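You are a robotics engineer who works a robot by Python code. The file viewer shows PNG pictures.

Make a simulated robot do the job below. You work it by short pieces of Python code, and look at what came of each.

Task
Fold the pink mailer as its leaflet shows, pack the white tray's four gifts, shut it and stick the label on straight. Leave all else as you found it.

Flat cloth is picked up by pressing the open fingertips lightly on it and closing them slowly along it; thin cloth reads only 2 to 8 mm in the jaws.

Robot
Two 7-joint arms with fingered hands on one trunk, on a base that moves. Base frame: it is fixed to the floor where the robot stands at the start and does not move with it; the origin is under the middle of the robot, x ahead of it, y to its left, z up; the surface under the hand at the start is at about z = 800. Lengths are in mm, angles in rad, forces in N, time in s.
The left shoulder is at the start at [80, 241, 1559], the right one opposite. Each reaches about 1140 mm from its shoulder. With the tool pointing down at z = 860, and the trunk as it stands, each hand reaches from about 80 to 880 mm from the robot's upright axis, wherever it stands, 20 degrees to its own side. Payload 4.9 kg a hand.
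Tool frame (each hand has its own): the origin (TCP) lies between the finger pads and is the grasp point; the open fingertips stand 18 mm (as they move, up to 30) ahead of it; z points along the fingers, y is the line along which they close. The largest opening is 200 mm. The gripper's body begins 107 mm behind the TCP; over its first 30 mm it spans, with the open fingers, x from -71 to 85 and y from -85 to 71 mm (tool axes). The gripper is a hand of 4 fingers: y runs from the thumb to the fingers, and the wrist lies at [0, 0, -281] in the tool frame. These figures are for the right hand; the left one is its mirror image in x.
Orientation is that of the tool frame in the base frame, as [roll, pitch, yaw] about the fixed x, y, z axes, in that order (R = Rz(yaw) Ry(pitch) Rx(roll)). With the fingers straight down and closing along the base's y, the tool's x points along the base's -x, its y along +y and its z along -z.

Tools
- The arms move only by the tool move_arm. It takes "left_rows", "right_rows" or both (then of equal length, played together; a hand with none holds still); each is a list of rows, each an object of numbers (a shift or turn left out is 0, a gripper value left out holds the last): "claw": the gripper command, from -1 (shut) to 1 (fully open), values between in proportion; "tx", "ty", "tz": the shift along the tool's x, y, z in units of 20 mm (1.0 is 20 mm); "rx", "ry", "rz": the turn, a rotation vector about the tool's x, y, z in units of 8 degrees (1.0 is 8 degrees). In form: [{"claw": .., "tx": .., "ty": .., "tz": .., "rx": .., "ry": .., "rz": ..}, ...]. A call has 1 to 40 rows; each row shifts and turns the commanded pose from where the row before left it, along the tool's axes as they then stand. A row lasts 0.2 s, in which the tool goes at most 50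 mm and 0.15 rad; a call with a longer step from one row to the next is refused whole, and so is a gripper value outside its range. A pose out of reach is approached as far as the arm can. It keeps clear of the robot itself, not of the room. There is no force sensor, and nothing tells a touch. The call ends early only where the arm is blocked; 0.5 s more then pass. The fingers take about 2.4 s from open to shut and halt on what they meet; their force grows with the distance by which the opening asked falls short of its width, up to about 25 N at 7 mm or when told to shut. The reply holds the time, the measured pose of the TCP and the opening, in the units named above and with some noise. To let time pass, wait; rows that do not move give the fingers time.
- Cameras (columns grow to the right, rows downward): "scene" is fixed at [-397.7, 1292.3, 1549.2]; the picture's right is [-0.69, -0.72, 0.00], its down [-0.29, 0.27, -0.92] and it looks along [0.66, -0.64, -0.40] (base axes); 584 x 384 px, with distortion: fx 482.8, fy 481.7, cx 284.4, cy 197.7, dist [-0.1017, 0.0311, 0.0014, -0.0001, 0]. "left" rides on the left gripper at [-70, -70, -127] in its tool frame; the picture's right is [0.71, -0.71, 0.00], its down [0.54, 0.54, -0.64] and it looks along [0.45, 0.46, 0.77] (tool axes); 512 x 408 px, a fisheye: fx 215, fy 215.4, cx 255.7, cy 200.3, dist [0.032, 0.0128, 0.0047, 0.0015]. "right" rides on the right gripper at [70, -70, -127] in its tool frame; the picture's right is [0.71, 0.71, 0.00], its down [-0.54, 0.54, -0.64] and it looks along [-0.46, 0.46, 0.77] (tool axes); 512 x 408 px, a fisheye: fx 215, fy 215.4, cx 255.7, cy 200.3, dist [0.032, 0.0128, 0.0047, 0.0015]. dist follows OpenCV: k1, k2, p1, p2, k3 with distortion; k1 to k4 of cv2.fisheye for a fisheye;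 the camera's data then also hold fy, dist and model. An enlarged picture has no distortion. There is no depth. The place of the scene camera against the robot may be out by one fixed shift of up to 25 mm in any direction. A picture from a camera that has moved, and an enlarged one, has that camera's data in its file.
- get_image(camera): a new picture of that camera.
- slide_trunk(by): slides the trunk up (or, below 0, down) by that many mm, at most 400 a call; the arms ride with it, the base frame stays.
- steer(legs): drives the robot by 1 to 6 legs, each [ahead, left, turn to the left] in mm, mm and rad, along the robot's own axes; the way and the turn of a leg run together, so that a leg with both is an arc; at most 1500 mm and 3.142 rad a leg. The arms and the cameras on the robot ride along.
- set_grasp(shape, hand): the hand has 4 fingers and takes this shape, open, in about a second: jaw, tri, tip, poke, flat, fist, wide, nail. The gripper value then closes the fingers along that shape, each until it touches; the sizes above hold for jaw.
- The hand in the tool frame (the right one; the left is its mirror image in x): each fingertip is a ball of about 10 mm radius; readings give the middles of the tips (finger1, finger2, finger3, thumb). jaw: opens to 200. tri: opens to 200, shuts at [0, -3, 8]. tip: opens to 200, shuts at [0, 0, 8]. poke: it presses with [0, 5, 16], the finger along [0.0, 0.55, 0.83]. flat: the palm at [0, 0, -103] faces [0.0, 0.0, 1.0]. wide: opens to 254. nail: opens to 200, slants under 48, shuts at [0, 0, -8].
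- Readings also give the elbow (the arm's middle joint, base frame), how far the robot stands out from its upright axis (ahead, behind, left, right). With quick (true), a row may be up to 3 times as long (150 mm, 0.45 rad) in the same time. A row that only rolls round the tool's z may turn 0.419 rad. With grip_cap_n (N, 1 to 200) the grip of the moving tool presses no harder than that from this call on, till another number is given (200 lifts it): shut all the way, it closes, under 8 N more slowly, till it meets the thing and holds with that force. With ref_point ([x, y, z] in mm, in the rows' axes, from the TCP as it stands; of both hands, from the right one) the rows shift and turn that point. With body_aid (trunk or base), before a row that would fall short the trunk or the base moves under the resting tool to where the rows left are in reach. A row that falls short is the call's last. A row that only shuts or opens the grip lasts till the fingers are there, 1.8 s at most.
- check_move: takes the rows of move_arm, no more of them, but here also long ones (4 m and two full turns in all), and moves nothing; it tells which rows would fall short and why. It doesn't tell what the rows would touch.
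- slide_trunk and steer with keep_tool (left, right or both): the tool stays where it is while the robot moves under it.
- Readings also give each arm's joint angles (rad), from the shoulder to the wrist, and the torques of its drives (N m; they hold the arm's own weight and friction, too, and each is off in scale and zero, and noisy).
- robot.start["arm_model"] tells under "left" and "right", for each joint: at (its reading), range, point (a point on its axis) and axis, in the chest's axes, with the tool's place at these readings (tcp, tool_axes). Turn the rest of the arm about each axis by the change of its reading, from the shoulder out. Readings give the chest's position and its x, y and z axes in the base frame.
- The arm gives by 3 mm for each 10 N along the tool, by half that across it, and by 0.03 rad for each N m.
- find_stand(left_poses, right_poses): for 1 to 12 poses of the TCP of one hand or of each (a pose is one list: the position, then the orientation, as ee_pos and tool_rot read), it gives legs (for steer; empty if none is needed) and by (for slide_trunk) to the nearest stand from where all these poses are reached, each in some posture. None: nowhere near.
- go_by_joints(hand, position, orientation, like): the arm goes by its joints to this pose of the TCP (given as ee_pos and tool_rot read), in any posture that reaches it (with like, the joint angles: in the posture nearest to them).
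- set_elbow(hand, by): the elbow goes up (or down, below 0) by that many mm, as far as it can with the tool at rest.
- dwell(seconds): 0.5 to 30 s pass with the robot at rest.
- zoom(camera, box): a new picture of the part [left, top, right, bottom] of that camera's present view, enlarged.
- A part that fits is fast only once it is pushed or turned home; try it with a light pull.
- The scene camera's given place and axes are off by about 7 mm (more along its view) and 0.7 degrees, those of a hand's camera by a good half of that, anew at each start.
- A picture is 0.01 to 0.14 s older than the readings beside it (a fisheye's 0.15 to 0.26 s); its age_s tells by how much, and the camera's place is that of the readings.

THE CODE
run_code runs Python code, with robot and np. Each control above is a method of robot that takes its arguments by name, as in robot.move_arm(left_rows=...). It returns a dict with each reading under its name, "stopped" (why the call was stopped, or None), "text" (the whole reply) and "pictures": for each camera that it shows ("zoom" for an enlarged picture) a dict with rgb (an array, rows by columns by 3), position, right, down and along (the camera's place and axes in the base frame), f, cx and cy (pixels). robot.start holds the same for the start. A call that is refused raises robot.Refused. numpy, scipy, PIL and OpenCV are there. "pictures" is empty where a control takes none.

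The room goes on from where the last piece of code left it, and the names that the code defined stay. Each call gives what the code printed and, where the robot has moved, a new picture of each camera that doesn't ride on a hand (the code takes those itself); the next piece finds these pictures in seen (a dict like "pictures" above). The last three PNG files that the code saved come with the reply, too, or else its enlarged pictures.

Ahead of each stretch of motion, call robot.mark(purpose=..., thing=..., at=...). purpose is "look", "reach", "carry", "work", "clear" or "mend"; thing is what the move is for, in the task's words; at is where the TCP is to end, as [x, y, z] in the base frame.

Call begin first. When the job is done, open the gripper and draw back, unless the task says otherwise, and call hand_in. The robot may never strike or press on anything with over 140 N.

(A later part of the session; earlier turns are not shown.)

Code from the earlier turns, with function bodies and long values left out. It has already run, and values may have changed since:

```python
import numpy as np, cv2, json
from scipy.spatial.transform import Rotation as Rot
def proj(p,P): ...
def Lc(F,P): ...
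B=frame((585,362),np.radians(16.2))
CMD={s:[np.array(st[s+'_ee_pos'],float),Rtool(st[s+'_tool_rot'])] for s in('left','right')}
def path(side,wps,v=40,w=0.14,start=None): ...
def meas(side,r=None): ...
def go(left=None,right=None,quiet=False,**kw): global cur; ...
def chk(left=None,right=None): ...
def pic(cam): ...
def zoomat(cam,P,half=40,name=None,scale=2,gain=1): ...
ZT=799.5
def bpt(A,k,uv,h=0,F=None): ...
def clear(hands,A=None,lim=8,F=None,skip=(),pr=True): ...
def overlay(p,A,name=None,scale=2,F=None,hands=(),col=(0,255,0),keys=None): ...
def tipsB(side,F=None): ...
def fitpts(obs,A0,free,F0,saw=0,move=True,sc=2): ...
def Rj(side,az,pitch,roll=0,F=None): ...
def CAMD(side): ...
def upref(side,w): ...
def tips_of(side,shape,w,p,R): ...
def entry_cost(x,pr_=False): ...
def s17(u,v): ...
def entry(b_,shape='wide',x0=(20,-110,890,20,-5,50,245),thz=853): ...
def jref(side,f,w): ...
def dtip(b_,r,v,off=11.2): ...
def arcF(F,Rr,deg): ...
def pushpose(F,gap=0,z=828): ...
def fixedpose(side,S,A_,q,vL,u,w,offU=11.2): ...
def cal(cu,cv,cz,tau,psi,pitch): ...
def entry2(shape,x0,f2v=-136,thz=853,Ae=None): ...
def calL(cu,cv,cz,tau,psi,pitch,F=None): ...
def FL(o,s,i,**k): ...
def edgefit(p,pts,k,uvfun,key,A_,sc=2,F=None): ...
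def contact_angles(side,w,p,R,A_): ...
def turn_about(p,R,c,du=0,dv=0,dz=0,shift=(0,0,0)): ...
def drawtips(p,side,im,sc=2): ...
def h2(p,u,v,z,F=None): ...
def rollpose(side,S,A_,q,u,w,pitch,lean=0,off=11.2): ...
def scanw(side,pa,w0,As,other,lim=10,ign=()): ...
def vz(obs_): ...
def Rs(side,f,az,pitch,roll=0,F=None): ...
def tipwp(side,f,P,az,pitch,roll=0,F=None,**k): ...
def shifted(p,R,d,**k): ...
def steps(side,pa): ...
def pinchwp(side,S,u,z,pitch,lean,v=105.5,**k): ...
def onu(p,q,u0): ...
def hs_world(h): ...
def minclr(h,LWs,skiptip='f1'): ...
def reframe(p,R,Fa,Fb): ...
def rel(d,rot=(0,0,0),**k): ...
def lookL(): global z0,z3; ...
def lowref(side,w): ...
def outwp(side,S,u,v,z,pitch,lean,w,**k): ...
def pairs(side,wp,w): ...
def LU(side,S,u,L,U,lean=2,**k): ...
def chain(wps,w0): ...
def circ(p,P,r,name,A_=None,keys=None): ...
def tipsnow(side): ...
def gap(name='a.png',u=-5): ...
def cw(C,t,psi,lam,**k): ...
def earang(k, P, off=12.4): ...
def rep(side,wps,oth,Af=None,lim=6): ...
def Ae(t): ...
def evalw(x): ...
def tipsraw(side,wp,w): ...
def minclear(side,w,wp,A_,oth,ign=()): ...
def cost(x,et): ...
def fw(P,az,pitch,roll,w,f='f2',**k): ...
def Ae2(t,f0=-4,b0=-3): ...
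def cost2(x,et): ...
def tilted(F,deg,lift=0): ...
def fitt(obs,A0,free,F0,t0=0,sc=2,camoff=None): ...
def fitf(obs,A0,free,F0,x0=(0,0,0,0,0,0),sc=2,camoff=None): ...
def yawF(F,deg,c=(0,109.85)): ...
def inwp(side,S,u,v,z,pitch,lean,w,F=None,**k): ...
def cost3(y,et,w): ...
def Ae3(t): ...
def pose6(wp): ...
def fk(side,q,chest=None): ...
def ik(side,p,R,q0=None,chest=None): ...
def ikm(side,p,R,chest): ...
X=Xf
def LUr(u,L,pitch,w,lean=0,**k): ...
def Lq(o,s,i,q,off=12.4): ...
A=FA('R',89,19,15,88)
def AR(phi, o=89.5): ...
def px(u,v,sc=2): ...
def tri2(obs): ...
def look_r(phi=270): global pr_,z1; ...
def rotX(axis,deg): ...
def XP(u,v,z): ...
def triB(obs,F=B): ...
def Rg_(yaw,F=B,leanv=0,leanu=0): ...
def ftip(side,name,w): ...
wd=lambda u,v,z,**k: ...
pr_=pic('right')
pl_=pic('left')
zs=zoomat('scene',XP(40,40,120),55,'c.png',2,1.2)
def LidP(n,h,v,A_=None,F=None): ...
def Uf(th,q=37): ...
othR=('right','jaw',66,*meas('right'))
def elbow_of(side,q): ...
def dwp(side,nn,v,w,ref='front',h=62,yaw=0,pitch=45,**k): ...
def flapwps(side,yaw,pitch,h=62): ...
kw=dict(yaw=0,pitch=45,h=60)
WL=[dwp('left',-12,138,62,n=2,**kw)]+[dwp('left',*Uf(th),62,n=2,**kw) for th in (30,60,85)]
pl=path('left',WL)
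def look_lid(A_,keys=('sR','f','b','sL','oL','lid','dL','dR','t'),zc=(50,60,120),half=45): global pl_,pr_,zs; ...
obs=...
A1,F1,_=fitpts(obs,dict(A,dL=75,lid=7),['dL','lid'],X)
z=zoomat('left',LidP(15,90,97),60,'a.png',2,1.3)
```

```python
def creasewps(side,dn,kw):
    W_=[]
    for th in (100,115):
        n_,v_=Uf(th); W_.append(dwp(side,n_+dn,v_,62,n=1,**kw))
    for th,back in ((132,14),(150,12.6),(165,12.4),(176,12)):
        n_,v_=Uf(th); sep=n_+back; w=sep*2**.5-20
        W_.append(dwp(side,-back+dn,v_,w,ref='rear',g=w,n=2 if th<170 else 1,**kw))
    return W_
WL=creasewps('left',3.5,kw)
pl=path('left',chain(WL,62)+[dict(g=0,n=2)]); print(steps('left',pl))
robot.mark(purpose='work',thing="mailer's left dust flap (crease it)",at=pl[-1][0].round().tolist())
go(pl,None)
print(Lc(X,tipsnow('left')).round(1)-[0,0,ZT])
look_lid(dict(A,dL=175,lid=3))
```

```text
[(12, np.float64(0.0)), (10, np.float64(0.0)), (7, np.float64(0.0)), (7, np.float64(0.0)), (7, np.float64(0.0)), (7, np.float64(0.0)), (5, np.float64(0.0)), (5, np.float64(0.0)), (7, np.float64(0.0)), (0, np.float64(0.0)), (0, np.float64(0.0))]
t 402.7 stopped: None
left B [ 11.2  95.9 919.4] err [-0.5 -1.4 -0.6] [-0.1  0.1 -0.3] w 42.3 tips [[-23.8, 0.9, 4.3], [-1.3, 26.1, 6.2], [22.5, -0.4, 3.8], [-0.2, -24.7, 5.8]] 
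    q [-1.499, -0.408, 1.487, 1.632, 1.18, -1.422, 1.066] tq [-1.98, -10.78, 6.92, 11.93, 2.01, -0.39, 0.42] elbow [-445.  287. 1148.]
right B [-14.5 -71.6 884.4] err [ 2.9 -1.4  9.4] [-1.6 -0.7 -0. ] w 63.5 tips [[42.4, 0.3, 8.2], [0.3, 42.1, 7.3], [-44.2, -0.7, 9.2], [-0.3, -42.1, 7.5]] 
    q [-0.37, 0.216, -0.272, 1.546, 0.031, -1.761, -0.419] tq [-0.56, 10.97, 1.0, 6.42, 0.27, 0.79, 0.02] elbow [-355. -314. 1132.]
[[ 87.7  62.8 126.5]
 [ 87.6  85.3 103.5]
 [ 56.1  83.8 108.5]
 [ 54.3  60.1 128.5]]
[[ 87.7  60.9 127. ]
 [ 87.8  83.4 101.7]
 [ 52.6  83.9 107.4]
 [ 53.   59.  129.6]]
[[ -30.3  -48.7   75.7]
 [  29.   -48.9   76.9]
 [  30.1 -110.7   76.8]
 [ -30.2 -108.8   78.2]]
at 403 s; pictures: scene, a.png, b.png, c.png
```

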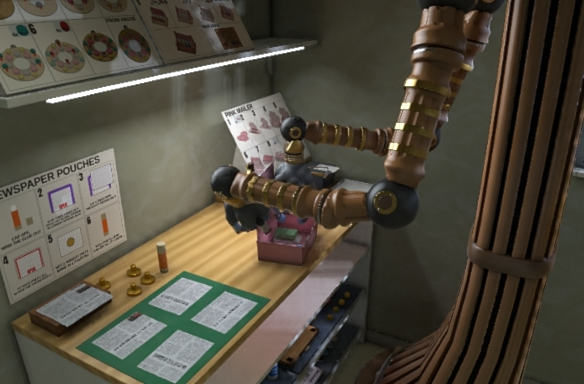

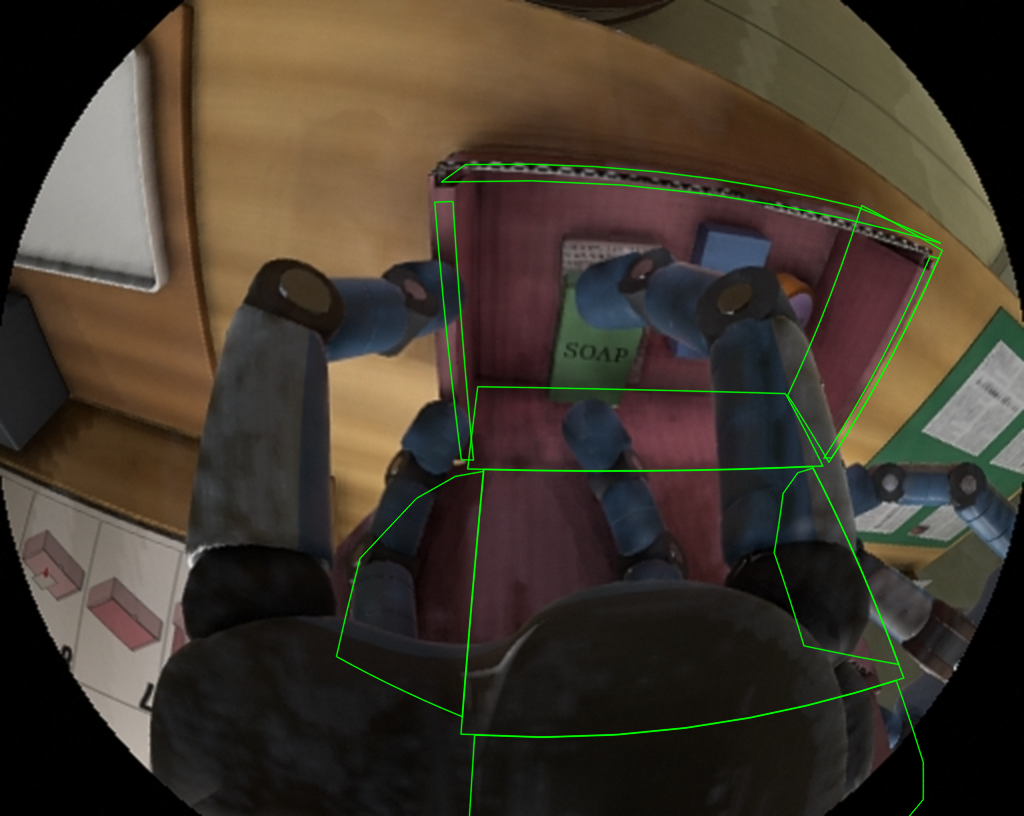

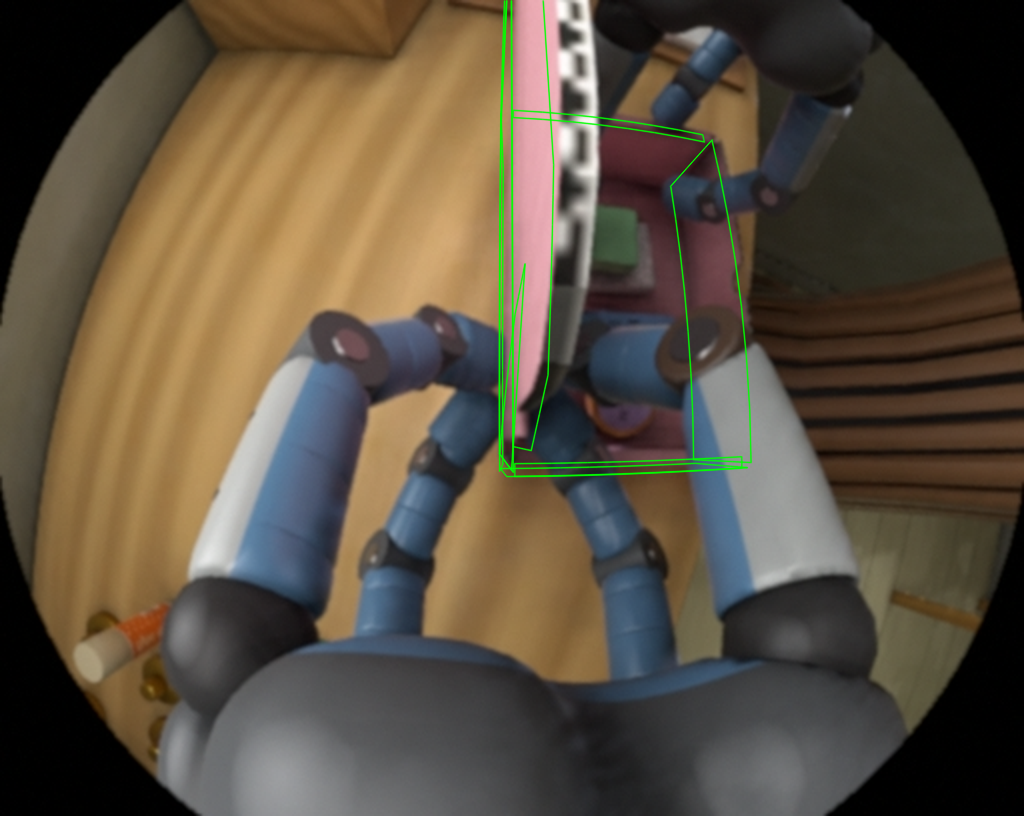

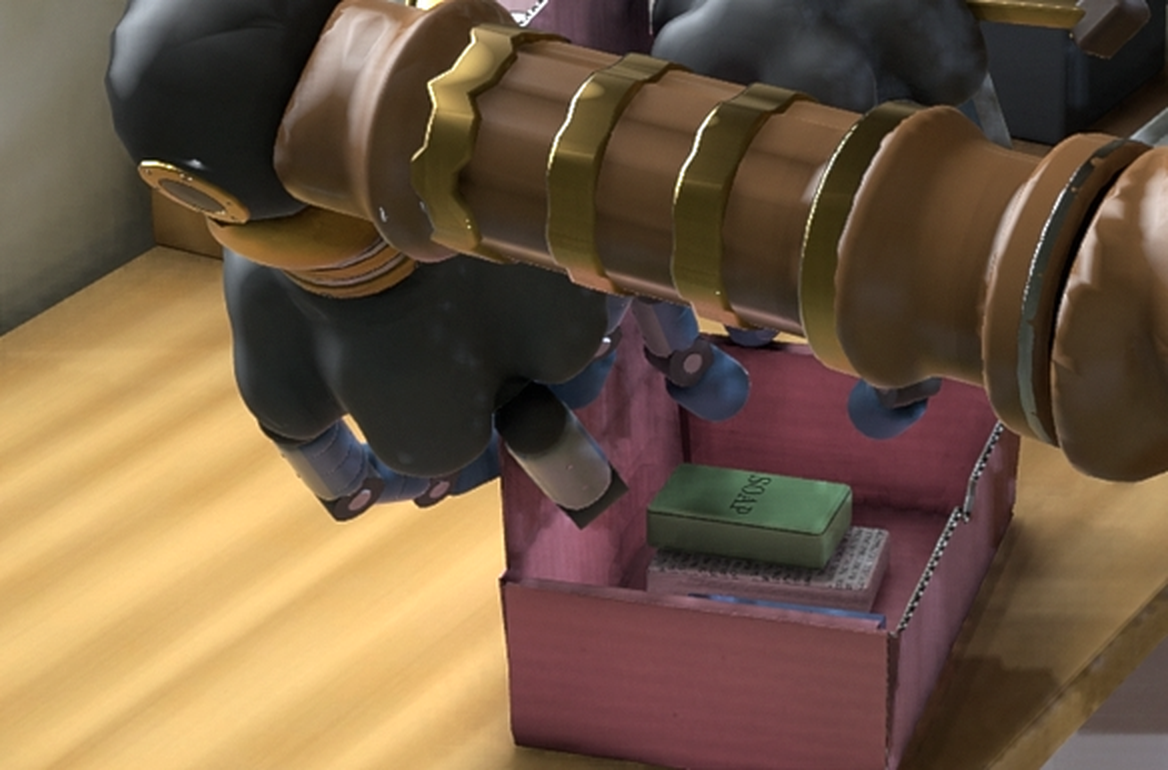

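```python
z=zoomat('left',LidP(12,80,70),50,'a.png',2,2.0)
z2=zoomat('right',LidP(15,70,65),60,'b.png',2,2.0)
zs=zoomat('scene',LidP(15,40,70),16,'c.png',2,1.5)
```

```text
at 403 s; pictures: a.png, b.png, c.png
```

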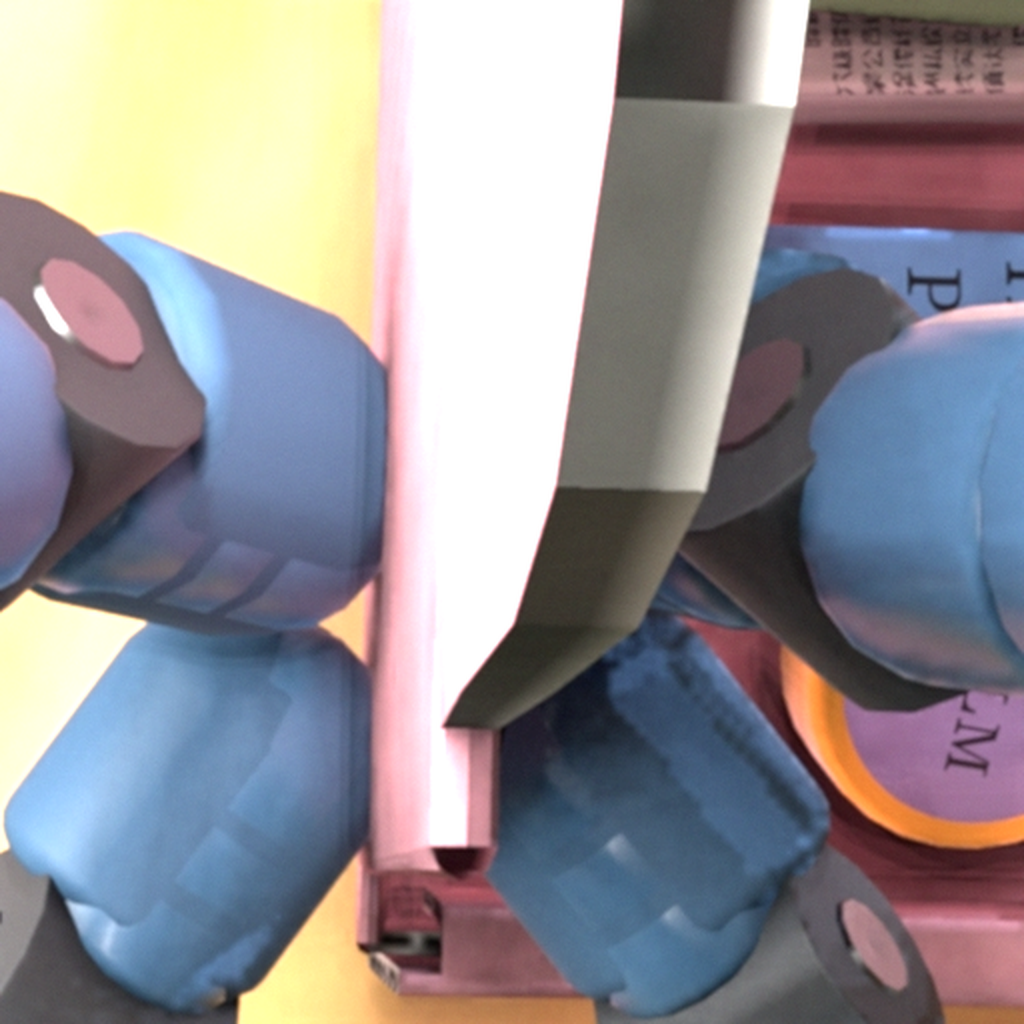

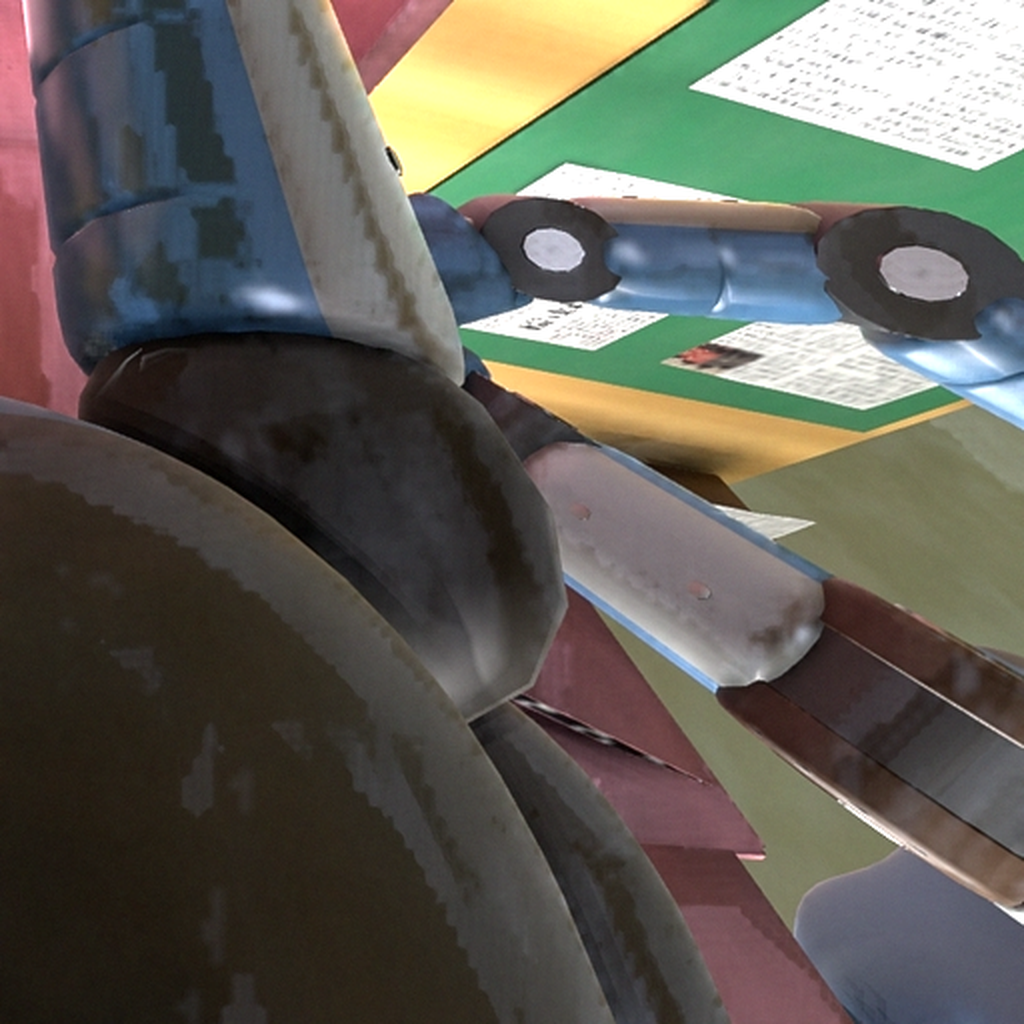

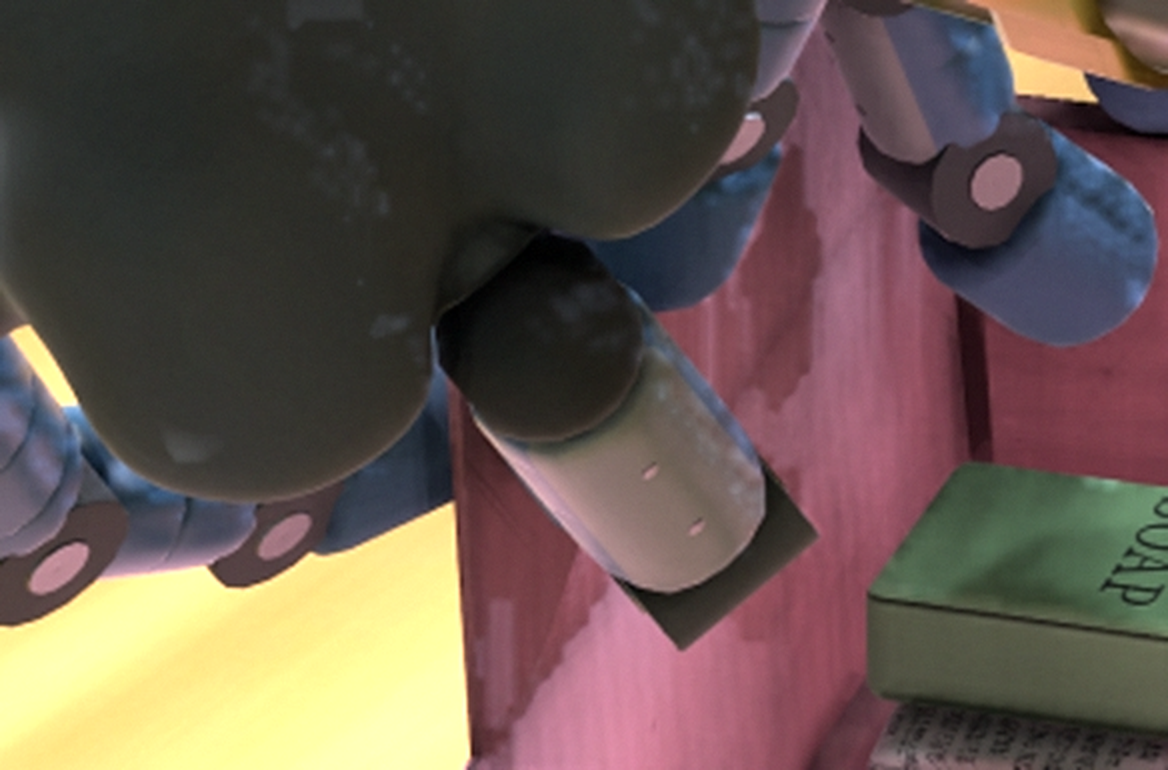

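```python
def projs(p,P,sc=2): return (np.array(proj(p,P))+.5)*sc-.5
obs_dir=np.array([520-712,703-783.]); obs_dir/=np.linalg.norm(obs_dir)
for th in (140,150,160,170,180):
    a=dict(A,dL=th,lid=4)
    p0=projs(z2,bpt(a,'dL',(251,97.5),0,X)); p1=projs(z2,bpt(a,'dL',(242,124),0,X)); d=p1-p0
    print(th,p0.round(),round(np.degrees(np.arctan2(-d[1],-d[0])),1))
print('obs',np.degrees(np.arctan2(-obs_dir[1],-obs_dir[0])))
a=dict(A,lid=4)
c0=projs(z2,bpt(a,'lid',(257.7,97.5),0,X)); c1=projs(z2,bpt(a,'lid',(257.7,70),0,X)); c2=projs(z2,bpt(a,'lid',(235,97.5),0,X)); print(c0,c1,c2)
```

```text
140 [743. 761.] 46.4
150 [743. 761.] 35.7
160 [743. 761.] 28.4
170 [743. 761.] 23.3
180 [743. 761.] 19.7
obs 22.619864948040426
[787.77781951 820.71159824] [599.24038506 813.82584156] [648.54891458 634.91512956]
at 403 s; pictures: none, as the robot has not moved
```

```python
A['lid']=3.5
def dwp(side,nn,v,w,ref='front',h=62,yaw=0,pitch=45,roll=0,**k):
    sg=1 if side=='left' else -1
    lean=90-A['b']-A['lid']
    R0=rotX([0,1,0],lean)@rotX([0,0,1],-sg*yaw)@Rj(side,-sg*90,pitch)
    fr=np.cross([0,0,1.],CAMD(side))
    if (R0@fr)@X['R'][:,0]>0: fr=-fr
    r=(fr*(1 if ref=='front' else -1)+CAMD(side))*(w/2+10)/2**.5+[0,0,8]
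    Q=Rot.from_euler('z',roll,degrees=True).as_matrix()
    return dict(p=LidP(nn,h,sg*v)-R0@r,R=R0@Q,ref=Q.T@r,**k)
for roll in (90,-90):
    wp=dwp('right',-30,139,24,roll=roll); print(roll,round(np.degrees(Rot.from_matrix(CMD['right'][1].T@wp['R']).magnitude())))
othL=('left','jaw',30,*meas('left'))
ROLL=-90
for w0,yaw in ((24,0),(40,0),(40,-10),(62,-15)):
    for nn,v in ((-36,180),(-36,141),(-12,138)):
        wp=dwp('right',nn,v,w0,h=60,yaw=yaw,roll=ROLL)
        q,e=ik('right',wp['p'],wp['R'])
        print(w0,yaw,nn,v,q.round(2),round(e),clear([('right','jaw',w0,wp['p'],wp['R'])],dict(A,dL=170),lim=20,F=X,pr=False))
```

```text
90 180
-90 45
24 0 -36 180 [-0.11  0.54  0.11  0.93  0.7  -1.7  -1.03] 0 [(-5.0, 'r:f3.prox', 'leaflet'), (16.8, 'r:f3.mid', 'woodbox')]
24 0 -36 141 [-0.16  0.52  0.1   0.97  0.72 -1.67 -0.97] 0 [(0.4, 'r:f1.mid', 'dR'), (9.2, 'r:f3.prox', 'leaflet')]
24 0 -12 138 [-0.16  0.44  0.08  1.09  0.73 -1.69 -0.94] 0 [(-11.4, 'r:f1.mid', 'dR')]
40 0 -36 180 [-0.1   0.56  0.12  0.88  0.69 -1.68 -1.05] 0 [(-13.1, 'r:f3.prox', 'leaflet'), (5.4, 'r:f3.dist', 'woodbox')]
40 0 -36 141 [-0.16  0.54  0.11  0.93  0.71 -1.65 -0.99] 0 [(-4.2, 'r:f3.prox', 'leaflet'), (1.3, 'r:f1.mid', 'dR'), (15.5, 'r:f3.prox', 'woodbox')]
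40 0 -12 138 [-0.15  0.46  0.09  1.05  0.73 -1.68 -0.96] 0 [(-11.6, 'r:f1.mid', 'dR'), (11.9, 'r:f3.prox', 'leaflet'), (15.8, 'r:f3.prox', 'woodbox')]
40 -10 -36 180 [-0.11  0.45  0.12  1.07  0.72 -1.62 -0.88] 0 [(-8.3, 'r:f3.prox', 'leaflet'), (7.0, 'r:f3.dist', 'woodbox')]
40 -10 -36 141 [-0.16  0.43  0.1   1.11  0.74 -1.59 -0.83] 0 [(-1.8, 'r:f1.mid', 'dR'), (0.7, 'r:f3.prox', 'leaflet'), (12.4, 'r:f3.mid', 'woodbox')]
40 -10 -12 138 [-0.15  0.36  0.09  1.21  0.75 -1.61 -0.8 ] 0 [(-10.6, 'r:f1.mid', 'dR')]
62 -15 -36 180 [-0.1   0.42  0.13  1.11  0.73 -1.57 -0.83] 0 [(-12.6, 'r:f3.mid', 'leaflet'), (-8.8, 'r:f3.dist', 'woodbox')]
62 -15 -36 141 [-0.15  0.39  0.11  1.14  0.74 -1.53 -0.77] 0 [(-8.9, 'r:f3.prox', 'leaflet'), (-1.6, 'r:f1.mid', 'dR'), (-1.6, 'r:f3.mid', 'woodbox')]
62 -15 -12 138 [-0.14  0.33  0.09  1.24  0.75 -1.56 -0.75] 0 [(-11.1, 'r:f1.mid', 'dR'), (10.4, 'r:f3.prox', 'woodbox'), (11.6, 'r:f3.prox', 'leaflet')]
at 403 s; pictures: none, as the robot has not moved
```

```python
kr=dict(yaw=-5,pitch=45,roll=ROLL)
p0,R0=CMD['right']
WR=[dict(p=p0+[0,0,28],R=R0,n=2),dict(p=XP(0,-135,135),R=rotX([1,0,0],22)@R0,n=3,g=35),dwp('right',28,174,22,h=108,n=3,g=22,**kr),dwp('right',-32,172,22,h=108,n=2,**kr),dwp('right',-39,152,22,h=80,n=1,**kr),dwp('right',-39,141,22,h=58,n=1,**kr)]
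pr=path('right',chain(WR,64)); print(steps('right',pr))
A2=dict(A,dL=170)
scanw('right',pr,64,A2,othL,lim=22)
WR2=[dwp('right',-14,139,22,h=58,n=2,**kr),dwp('right',*Uf(30,38),22,h=58,n=2,**kr),dwp('right',*Uf(60,38),45,h=58,n=2,g=45,**kr),dwp('right',*Uf(85,38),62,h=60,n=2,g=62,**dict(kr,yaw=0))]
pr2=path('right',chain(WR2,22),start=pr[-1][:2])
scanw('right',pr2,22,[dict(A2,dR=t) for t in (10,25,35,40,50,62,72,85)],othL,lim=15)
chk(None,pr+pr2)
```

```text
[(14, np.float64(0.0)), (14, np.float64(0.0)), (22, np.float64(7.3)), (22, np.float64(7.3)), (22, np.float64(7.3)), (29, np.float64(7.8)), (29, np.float64(7.8)), (29, np.float64(7.8)), (30, np.float64(0.0)), (30, np.float64(0.0)), (35, np.float64(0.0)), (25, np.float64(0.0))]
0 64 [(1.0, 'r:palm', 't'), (5.9, 'r:f3.tip', 'sR'), (6.1, 'r:th.tip', 'oR'), (6.3, 'r:f3.tip', 'iR'), (7.3, 'r:f2.prox', 'lid'), (7.3, 'r:f3.prox', 'dR')]
1 64 [(1.2, 'r:palm', 't'), (7.6, 'r:f2.prox', 'lid'), (7.6, 'r:f3.prox', 'dR'), (19.9, 'r:f3.tip', 'sR'), (20.0, 'r:th.tip', 'oR'), (20.1, 'r:f3.tip', 'iR')]
2 54 [(4.8, 'r:palm', 't'), (9.1, 'r:f3.prox', 'dR'), (9.2, 'r:f2.prox', 'lid')]
3 45 [(11.0, 'r:f2.prox', 'lid'), (13.0, 'r:f2.prox', 't'), (16.9, 'r:f2.prox', 'dR')]
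4 35 [(14.8, 'r:f2.prox', 'dR'), (14.8, 'r:f2.prox', 'lid'), (17.0, 'r:f2.prox', 't')]
5 31 [(9.2, 'r:f2.mid', 'dR')]
6 26 [(3.3, 'r:f2.dist', 'dR')]
7 22 [(14.9, 'r:f2.tip', 'dR')]
8 22 [(11.4, 'r:f1.tip', 'dR')]
9 22 []
10 22 [(13.7, 'r:f1.mid', 'dR'), (15.9, 'r:f3.prox', 'leaflet')]
11 22 [(0.8, 'r:f1.mid', 'dR'), (10.2, 'r:f3.prox', 'leaflet'), (21.3, 'r:f3.prox', 'woodbox')]
0 22 [(-2.3, 'r:f1.mid', 'dR')]
1 22 [(-0.6, 'r:f1.mid', 'dR')]
2 22 [(-0.9, 'r:f1.mid', 'dR')]
3 22 [(-2.9, 'r:f1.mid', 'dR')]
4 34 [(-1.4, 'r:f1.mid', 'dR')]
5 45 [(2.5, 'r:f1.mid', 'dR')]
6 54 [(0.5, 'r:f1.tip', 'dR')]
7 62 [(1.2, 'r:f1.tip', 'dR')]
every row is in reach
right fingertips at the last pose, as now bent (base frame): [[640.0, 279.0, 924.0], [690.0, 310.0, 923.0], [712.0, 275.0, 881.0], [661.0, 243.0, 882.0]]
at 403 s; pictures: scene
```

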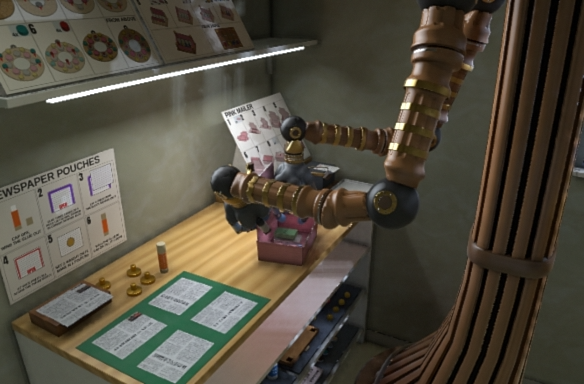

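```python
WR=[dict(p=p0+X['R']@[-5,0,28],R=R0,n=2),dict(p=XP(-5,-135,135),R=rotX([1,0,0],22)@R0,n=3,g=35),dwp('right',38,176,22,h=108,n=3,g=22,**kr),dwp('right',-32,172,22,h=108,n=2,**kr),dwp('right',-39,154,22,h=80,n=1,**kr)]
pr=path('right',chain(WR,64))
pl=path('left',[dict(p=CMD['left'][0]+[0,0,-4.5],n=2)])
robot.mark(purpose='reach',thing="mailer's right dust flap (left hand steadies the lid)",at=pr[-1][0].round().tolist())
go(pl,pr)
look_lid(dict(A,dL=170),zc=(40,-20,110),half=55)
```

```text
t 406.1 stopped: None
left B [ 11.8  97.8 916.5] err [0.1 0.5 1. ] [-0.2  0.1 -0.4] w 29.0 tips [[-14.0, 0.8, 2.1], [-2.1, 13.8, 1.8], [10.4, -1.5, -0.4], [0.3, -14.3, 3.0]] 
    q [-1.499, -0.408, 1.487, 1.627, 1.182, -1.422, 1.061] tq [-2.7, -10.52, 5.83, 9.41, 0.63, 0.11, 0.34] elbow [-445.  287. 1148.]
right B [ 132.6 -127.6  938.7] err [ 0.9 -1.   0.8] [-0.1 -0.   0.1] w 22.7 tips [[20.8, -0.1, 8.3], [-0.1, 20.9, 8.1], [-21.3, -0.4, 7.6], [0.6, -21.5, 8.0]] 
    q [-0.126, 0.45, 0.073, 1.14, 0.747, -1.688, -0.859] tq [0.83, 27.82, 1.17, 15.0, 0.68, -0.29, 0.25] elbow [-244. -347. 1174.]
[[ 81.6  69.  121.3]
 [ 81.6  81.6 109. ]
 [ 62.2  81.9 113.5]
 [ 60.9  68.1 122.7]]
[[ 112.4 -155.1  143.9]
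 [ 141.9 -157.8  143.6]
 [ 139.7 -179.3  122.7]
 [ 109.4 -176.   123.4]]
at 406 s; pictures: scene, a.png, b.png, c.png
```

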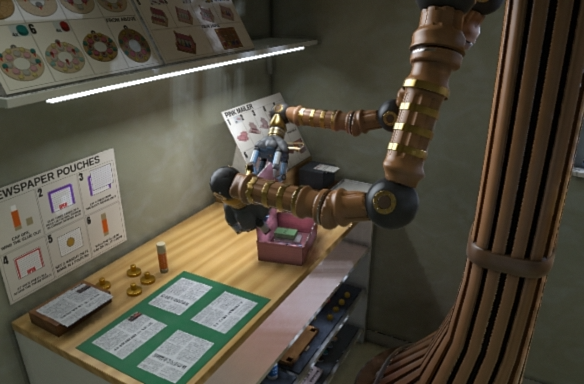

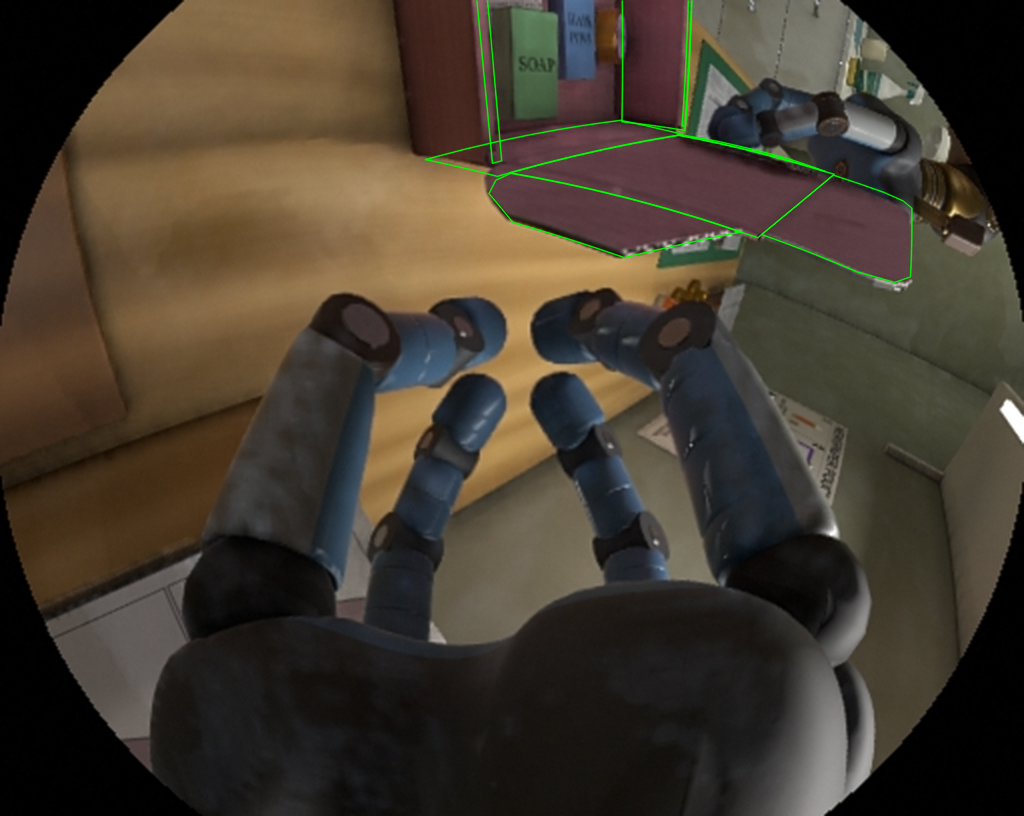

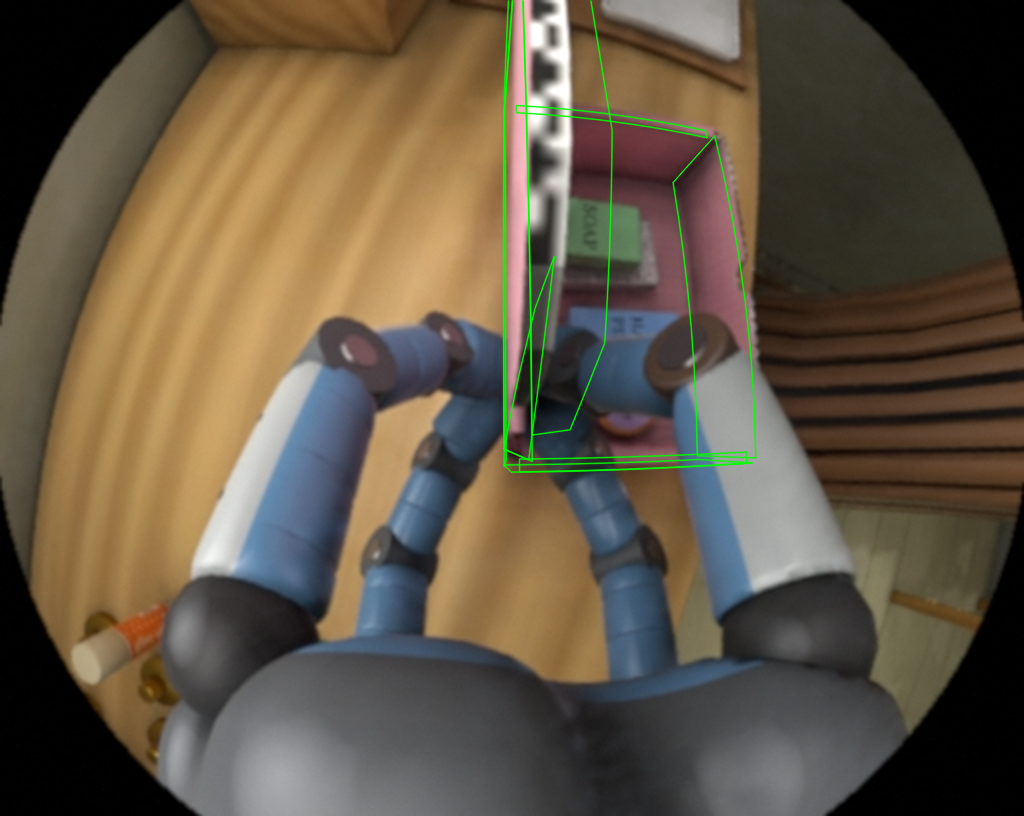

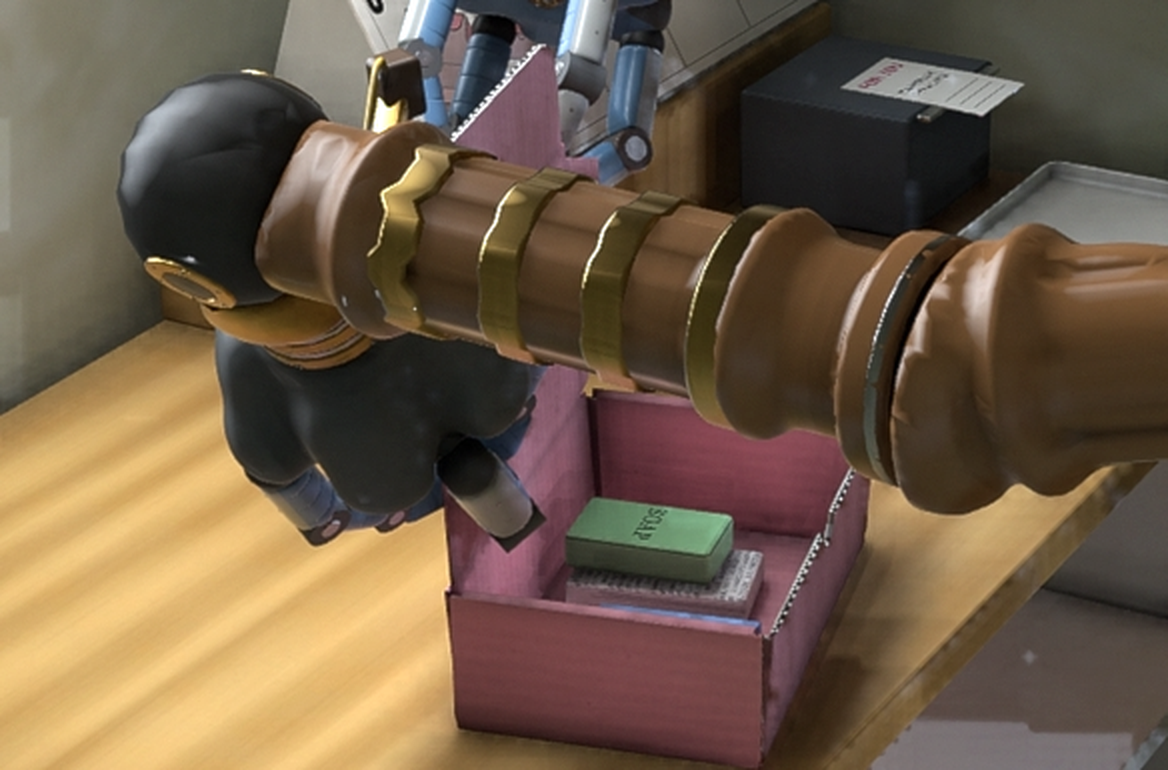

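```python
WR2=[dwp('right',-38,141,22,h=58,n=1,**kr),dwp('right',-14,138,22,h=58,n=2,**kr),dwp('right',7,134,22,h=58,n=2,**kr),dwp('right',25,125,45,h=58,n=2,g=45,**kr)]
pr=path('right',chain(WR2,22))
pl=path('left',[dict(p=CMD['left'][0]+[0,0,-2.5],n=1)])
robot.mark(purpose='work',thing="mailer's right dust flap (fold it in)",at=pr[-1][0].round().tolist())
go(pl,pr)
look_lid(dict(A,dL=178,dR=62),zc=(40,-20,110),half=55)
```

```text
t 408.0 stopped: None
left B [ 10.8  97.8 916.1] err [-0.9  0.5  3.1] [-0.3  0.1 -0.9] w 29.2 tips [[-14.6, -0.3, 1.8], [-3.7, 13.3, 1.6], [8.9, -1.1, -0.3], [0.3, -14.3, 3.0]] 
    q [-1.511, -0.412, 1.496, 1.616, 1.192, -1.426, 1.049] tq [-1.08, -12.55, 6.88, 7.56, -0.5, 1.25, 0.66] elbow [-442.  287. 1147.]
right B [  70.3 -121.9  909.5] err [-0.6 -1.5 -1.6] [-0.3  0.   0. ] w 46.5 tips [[33.4, -1.8, 6.4], [-0.2, 32.2, 8.4], [-32.0, -0.2, 7.9], [-0.2, -32.2, 8.0]] 
    q [-0.147, 0.298, 0.068, 1.292, 0.757, -1.672, -0.838] tq [-1.19, 22.55, 0.14, 15.02, 1.4, -0.87, 0.2] elbow [-303. -350. 1144.]
[[ 80.3  68.5 122. ]
 [ 81.5  80.8 109.8]
 [ 62.6  81.6 113.4]
 [ 59.8  68.5 122.3]]
[[  44.5 -127.7  121.6]
 [  92.2 -130.2  119.5]
 [  88.4 -162.7   88. ]
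 [  43.4 -158.8   88.6]]
at 408 s; pictures: scene, a.png, b.png, c.png
```

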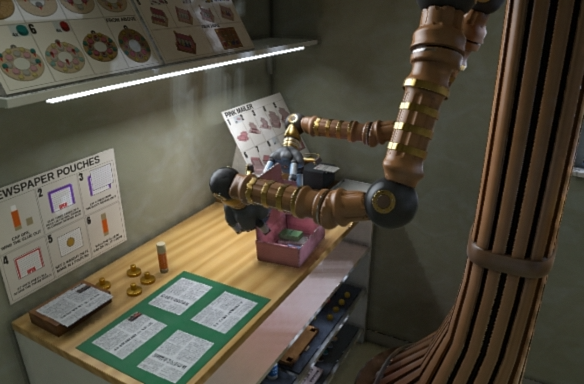

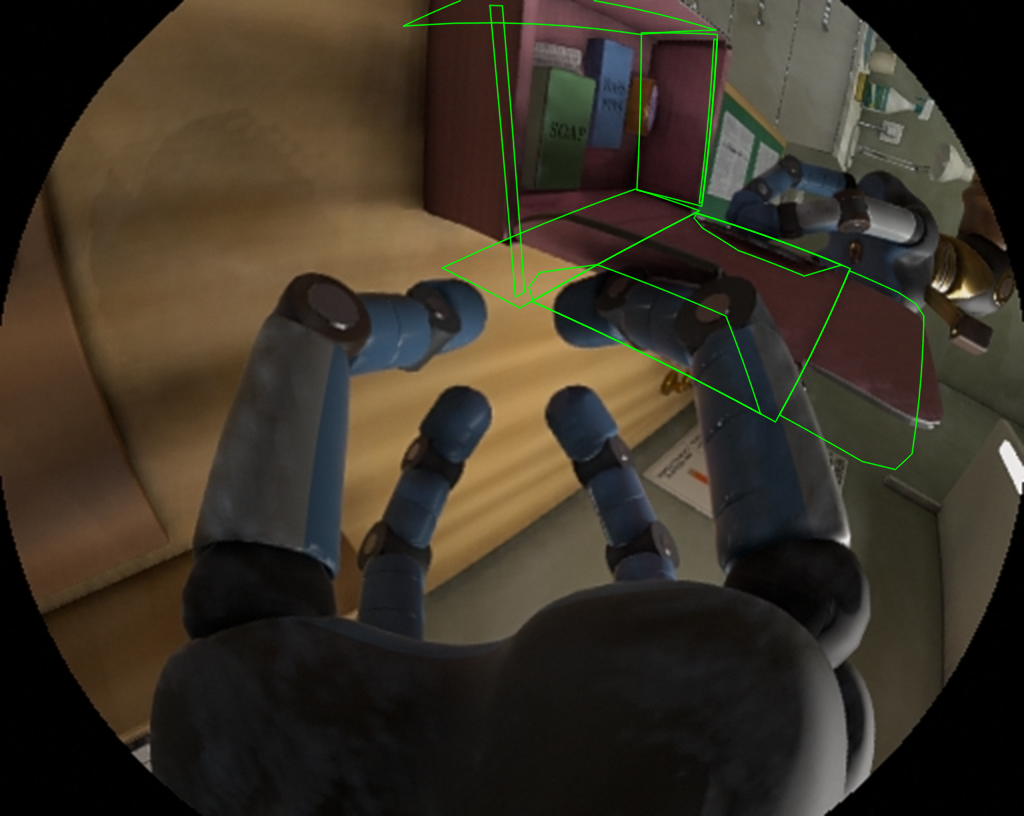

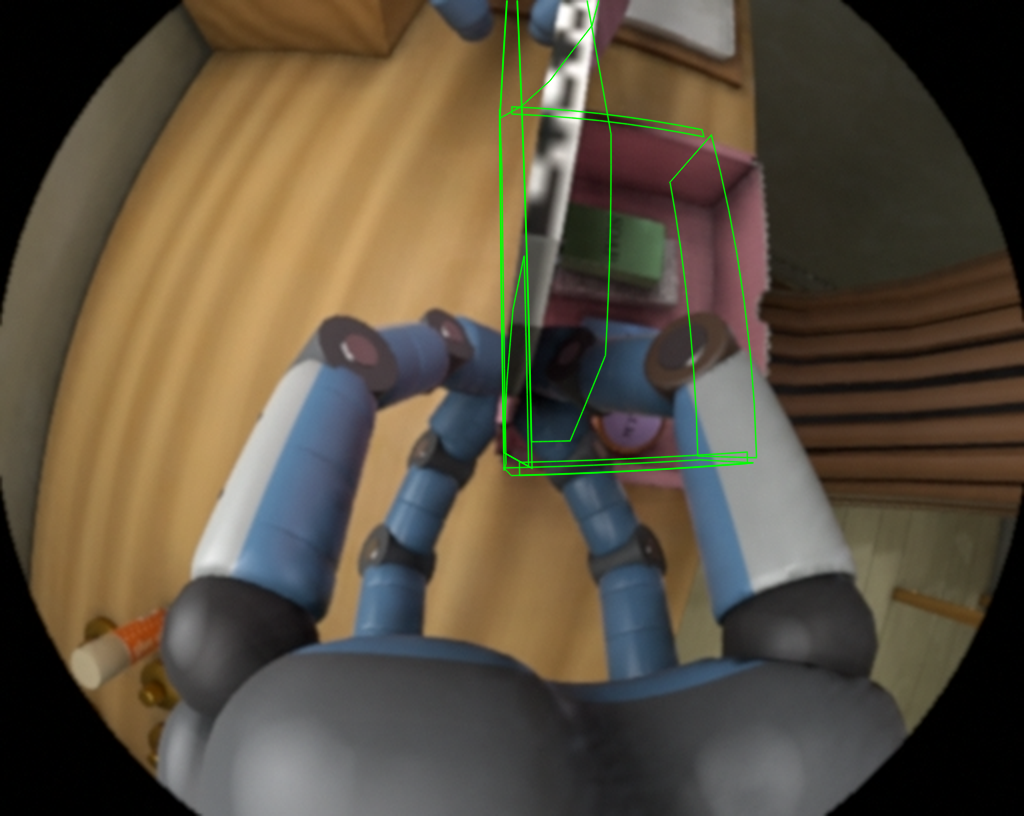

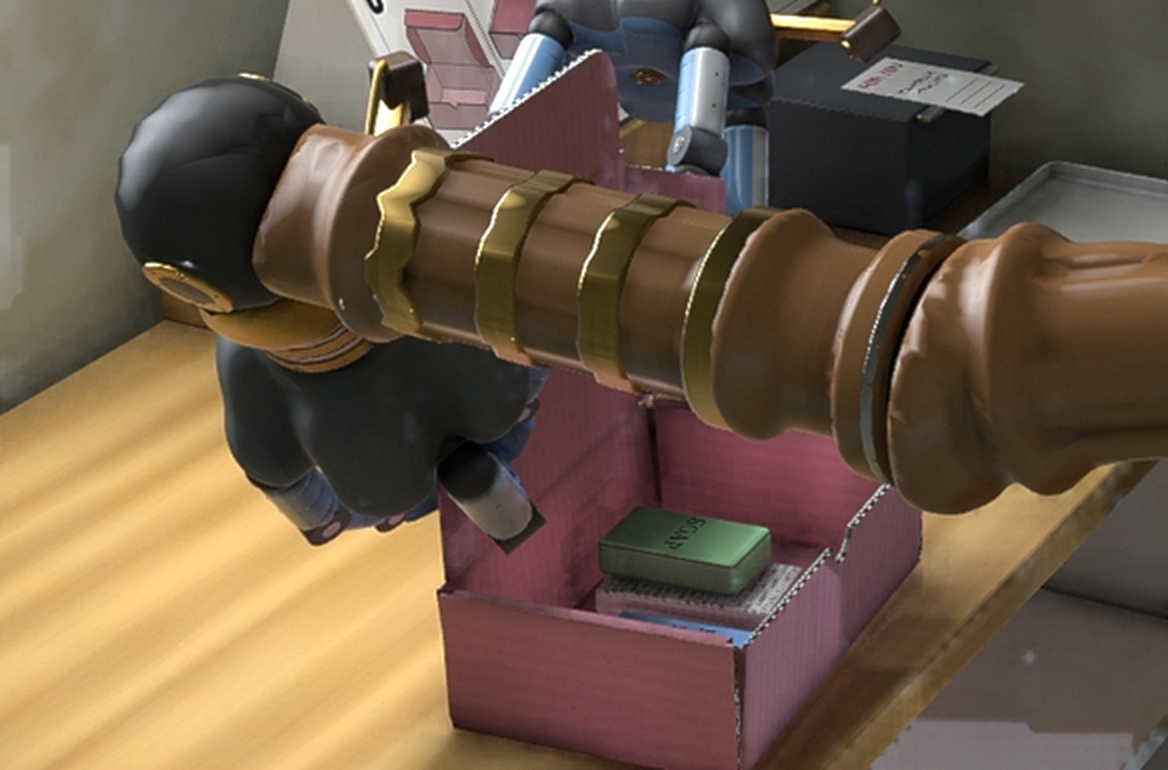

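```python
zr=zoomat('right',XP(25,-120,120),70,'a.png',2,2.0)
obs=[(zs,(453,727),'oL',(66.5,108.7,0)),(zs,(741,648),'f',(-129.5,106,0)),(zs,(921,562),'f',(-66.5,-106,0)),(pr_,(424,208),'oR',(66.5,-108.7,0)),(pr_,(509,243),'b',(129.7,-106,0)),(pl_,(760,160),'f',(-129.5,-106,0)),(zs,(725,176),'dR',(233,-151,0)),(pr_,(718,272),'dR',(233,-151,0)),(zs,(592,50),'t',(315,-72,0)),(zs,(622,165),'dR',(251,-97.5,0))]
A1,F1,Fs=fitt(obs,dict(A,dL=178,dR=30),['dR','lid'],X,camoff=[pr_])
overlay(zs,A1,'c.png',F=F1); overlay(pr_,A1,'b.png',F=F1,keys=['sR','oR','b','lid','dR','t'])
print(Lc(B,F1['o']),np.degrees(F1['th']-B['th']))
```

```text
shift [-16.    3.4 -10.8] tilt 0.1 cam [-0.5 -4.2  0.1] {'dR': 34.3, 'lid': 1.0} res [3.8 3.3 3.2 1.5 0.7 3.6 1.8 0.8 1.4 1.9]
[-51.66661745   3.22341537   0.        ] 5.014209638546066
at 408 s; pictures: a.png, c.png, b.png
```

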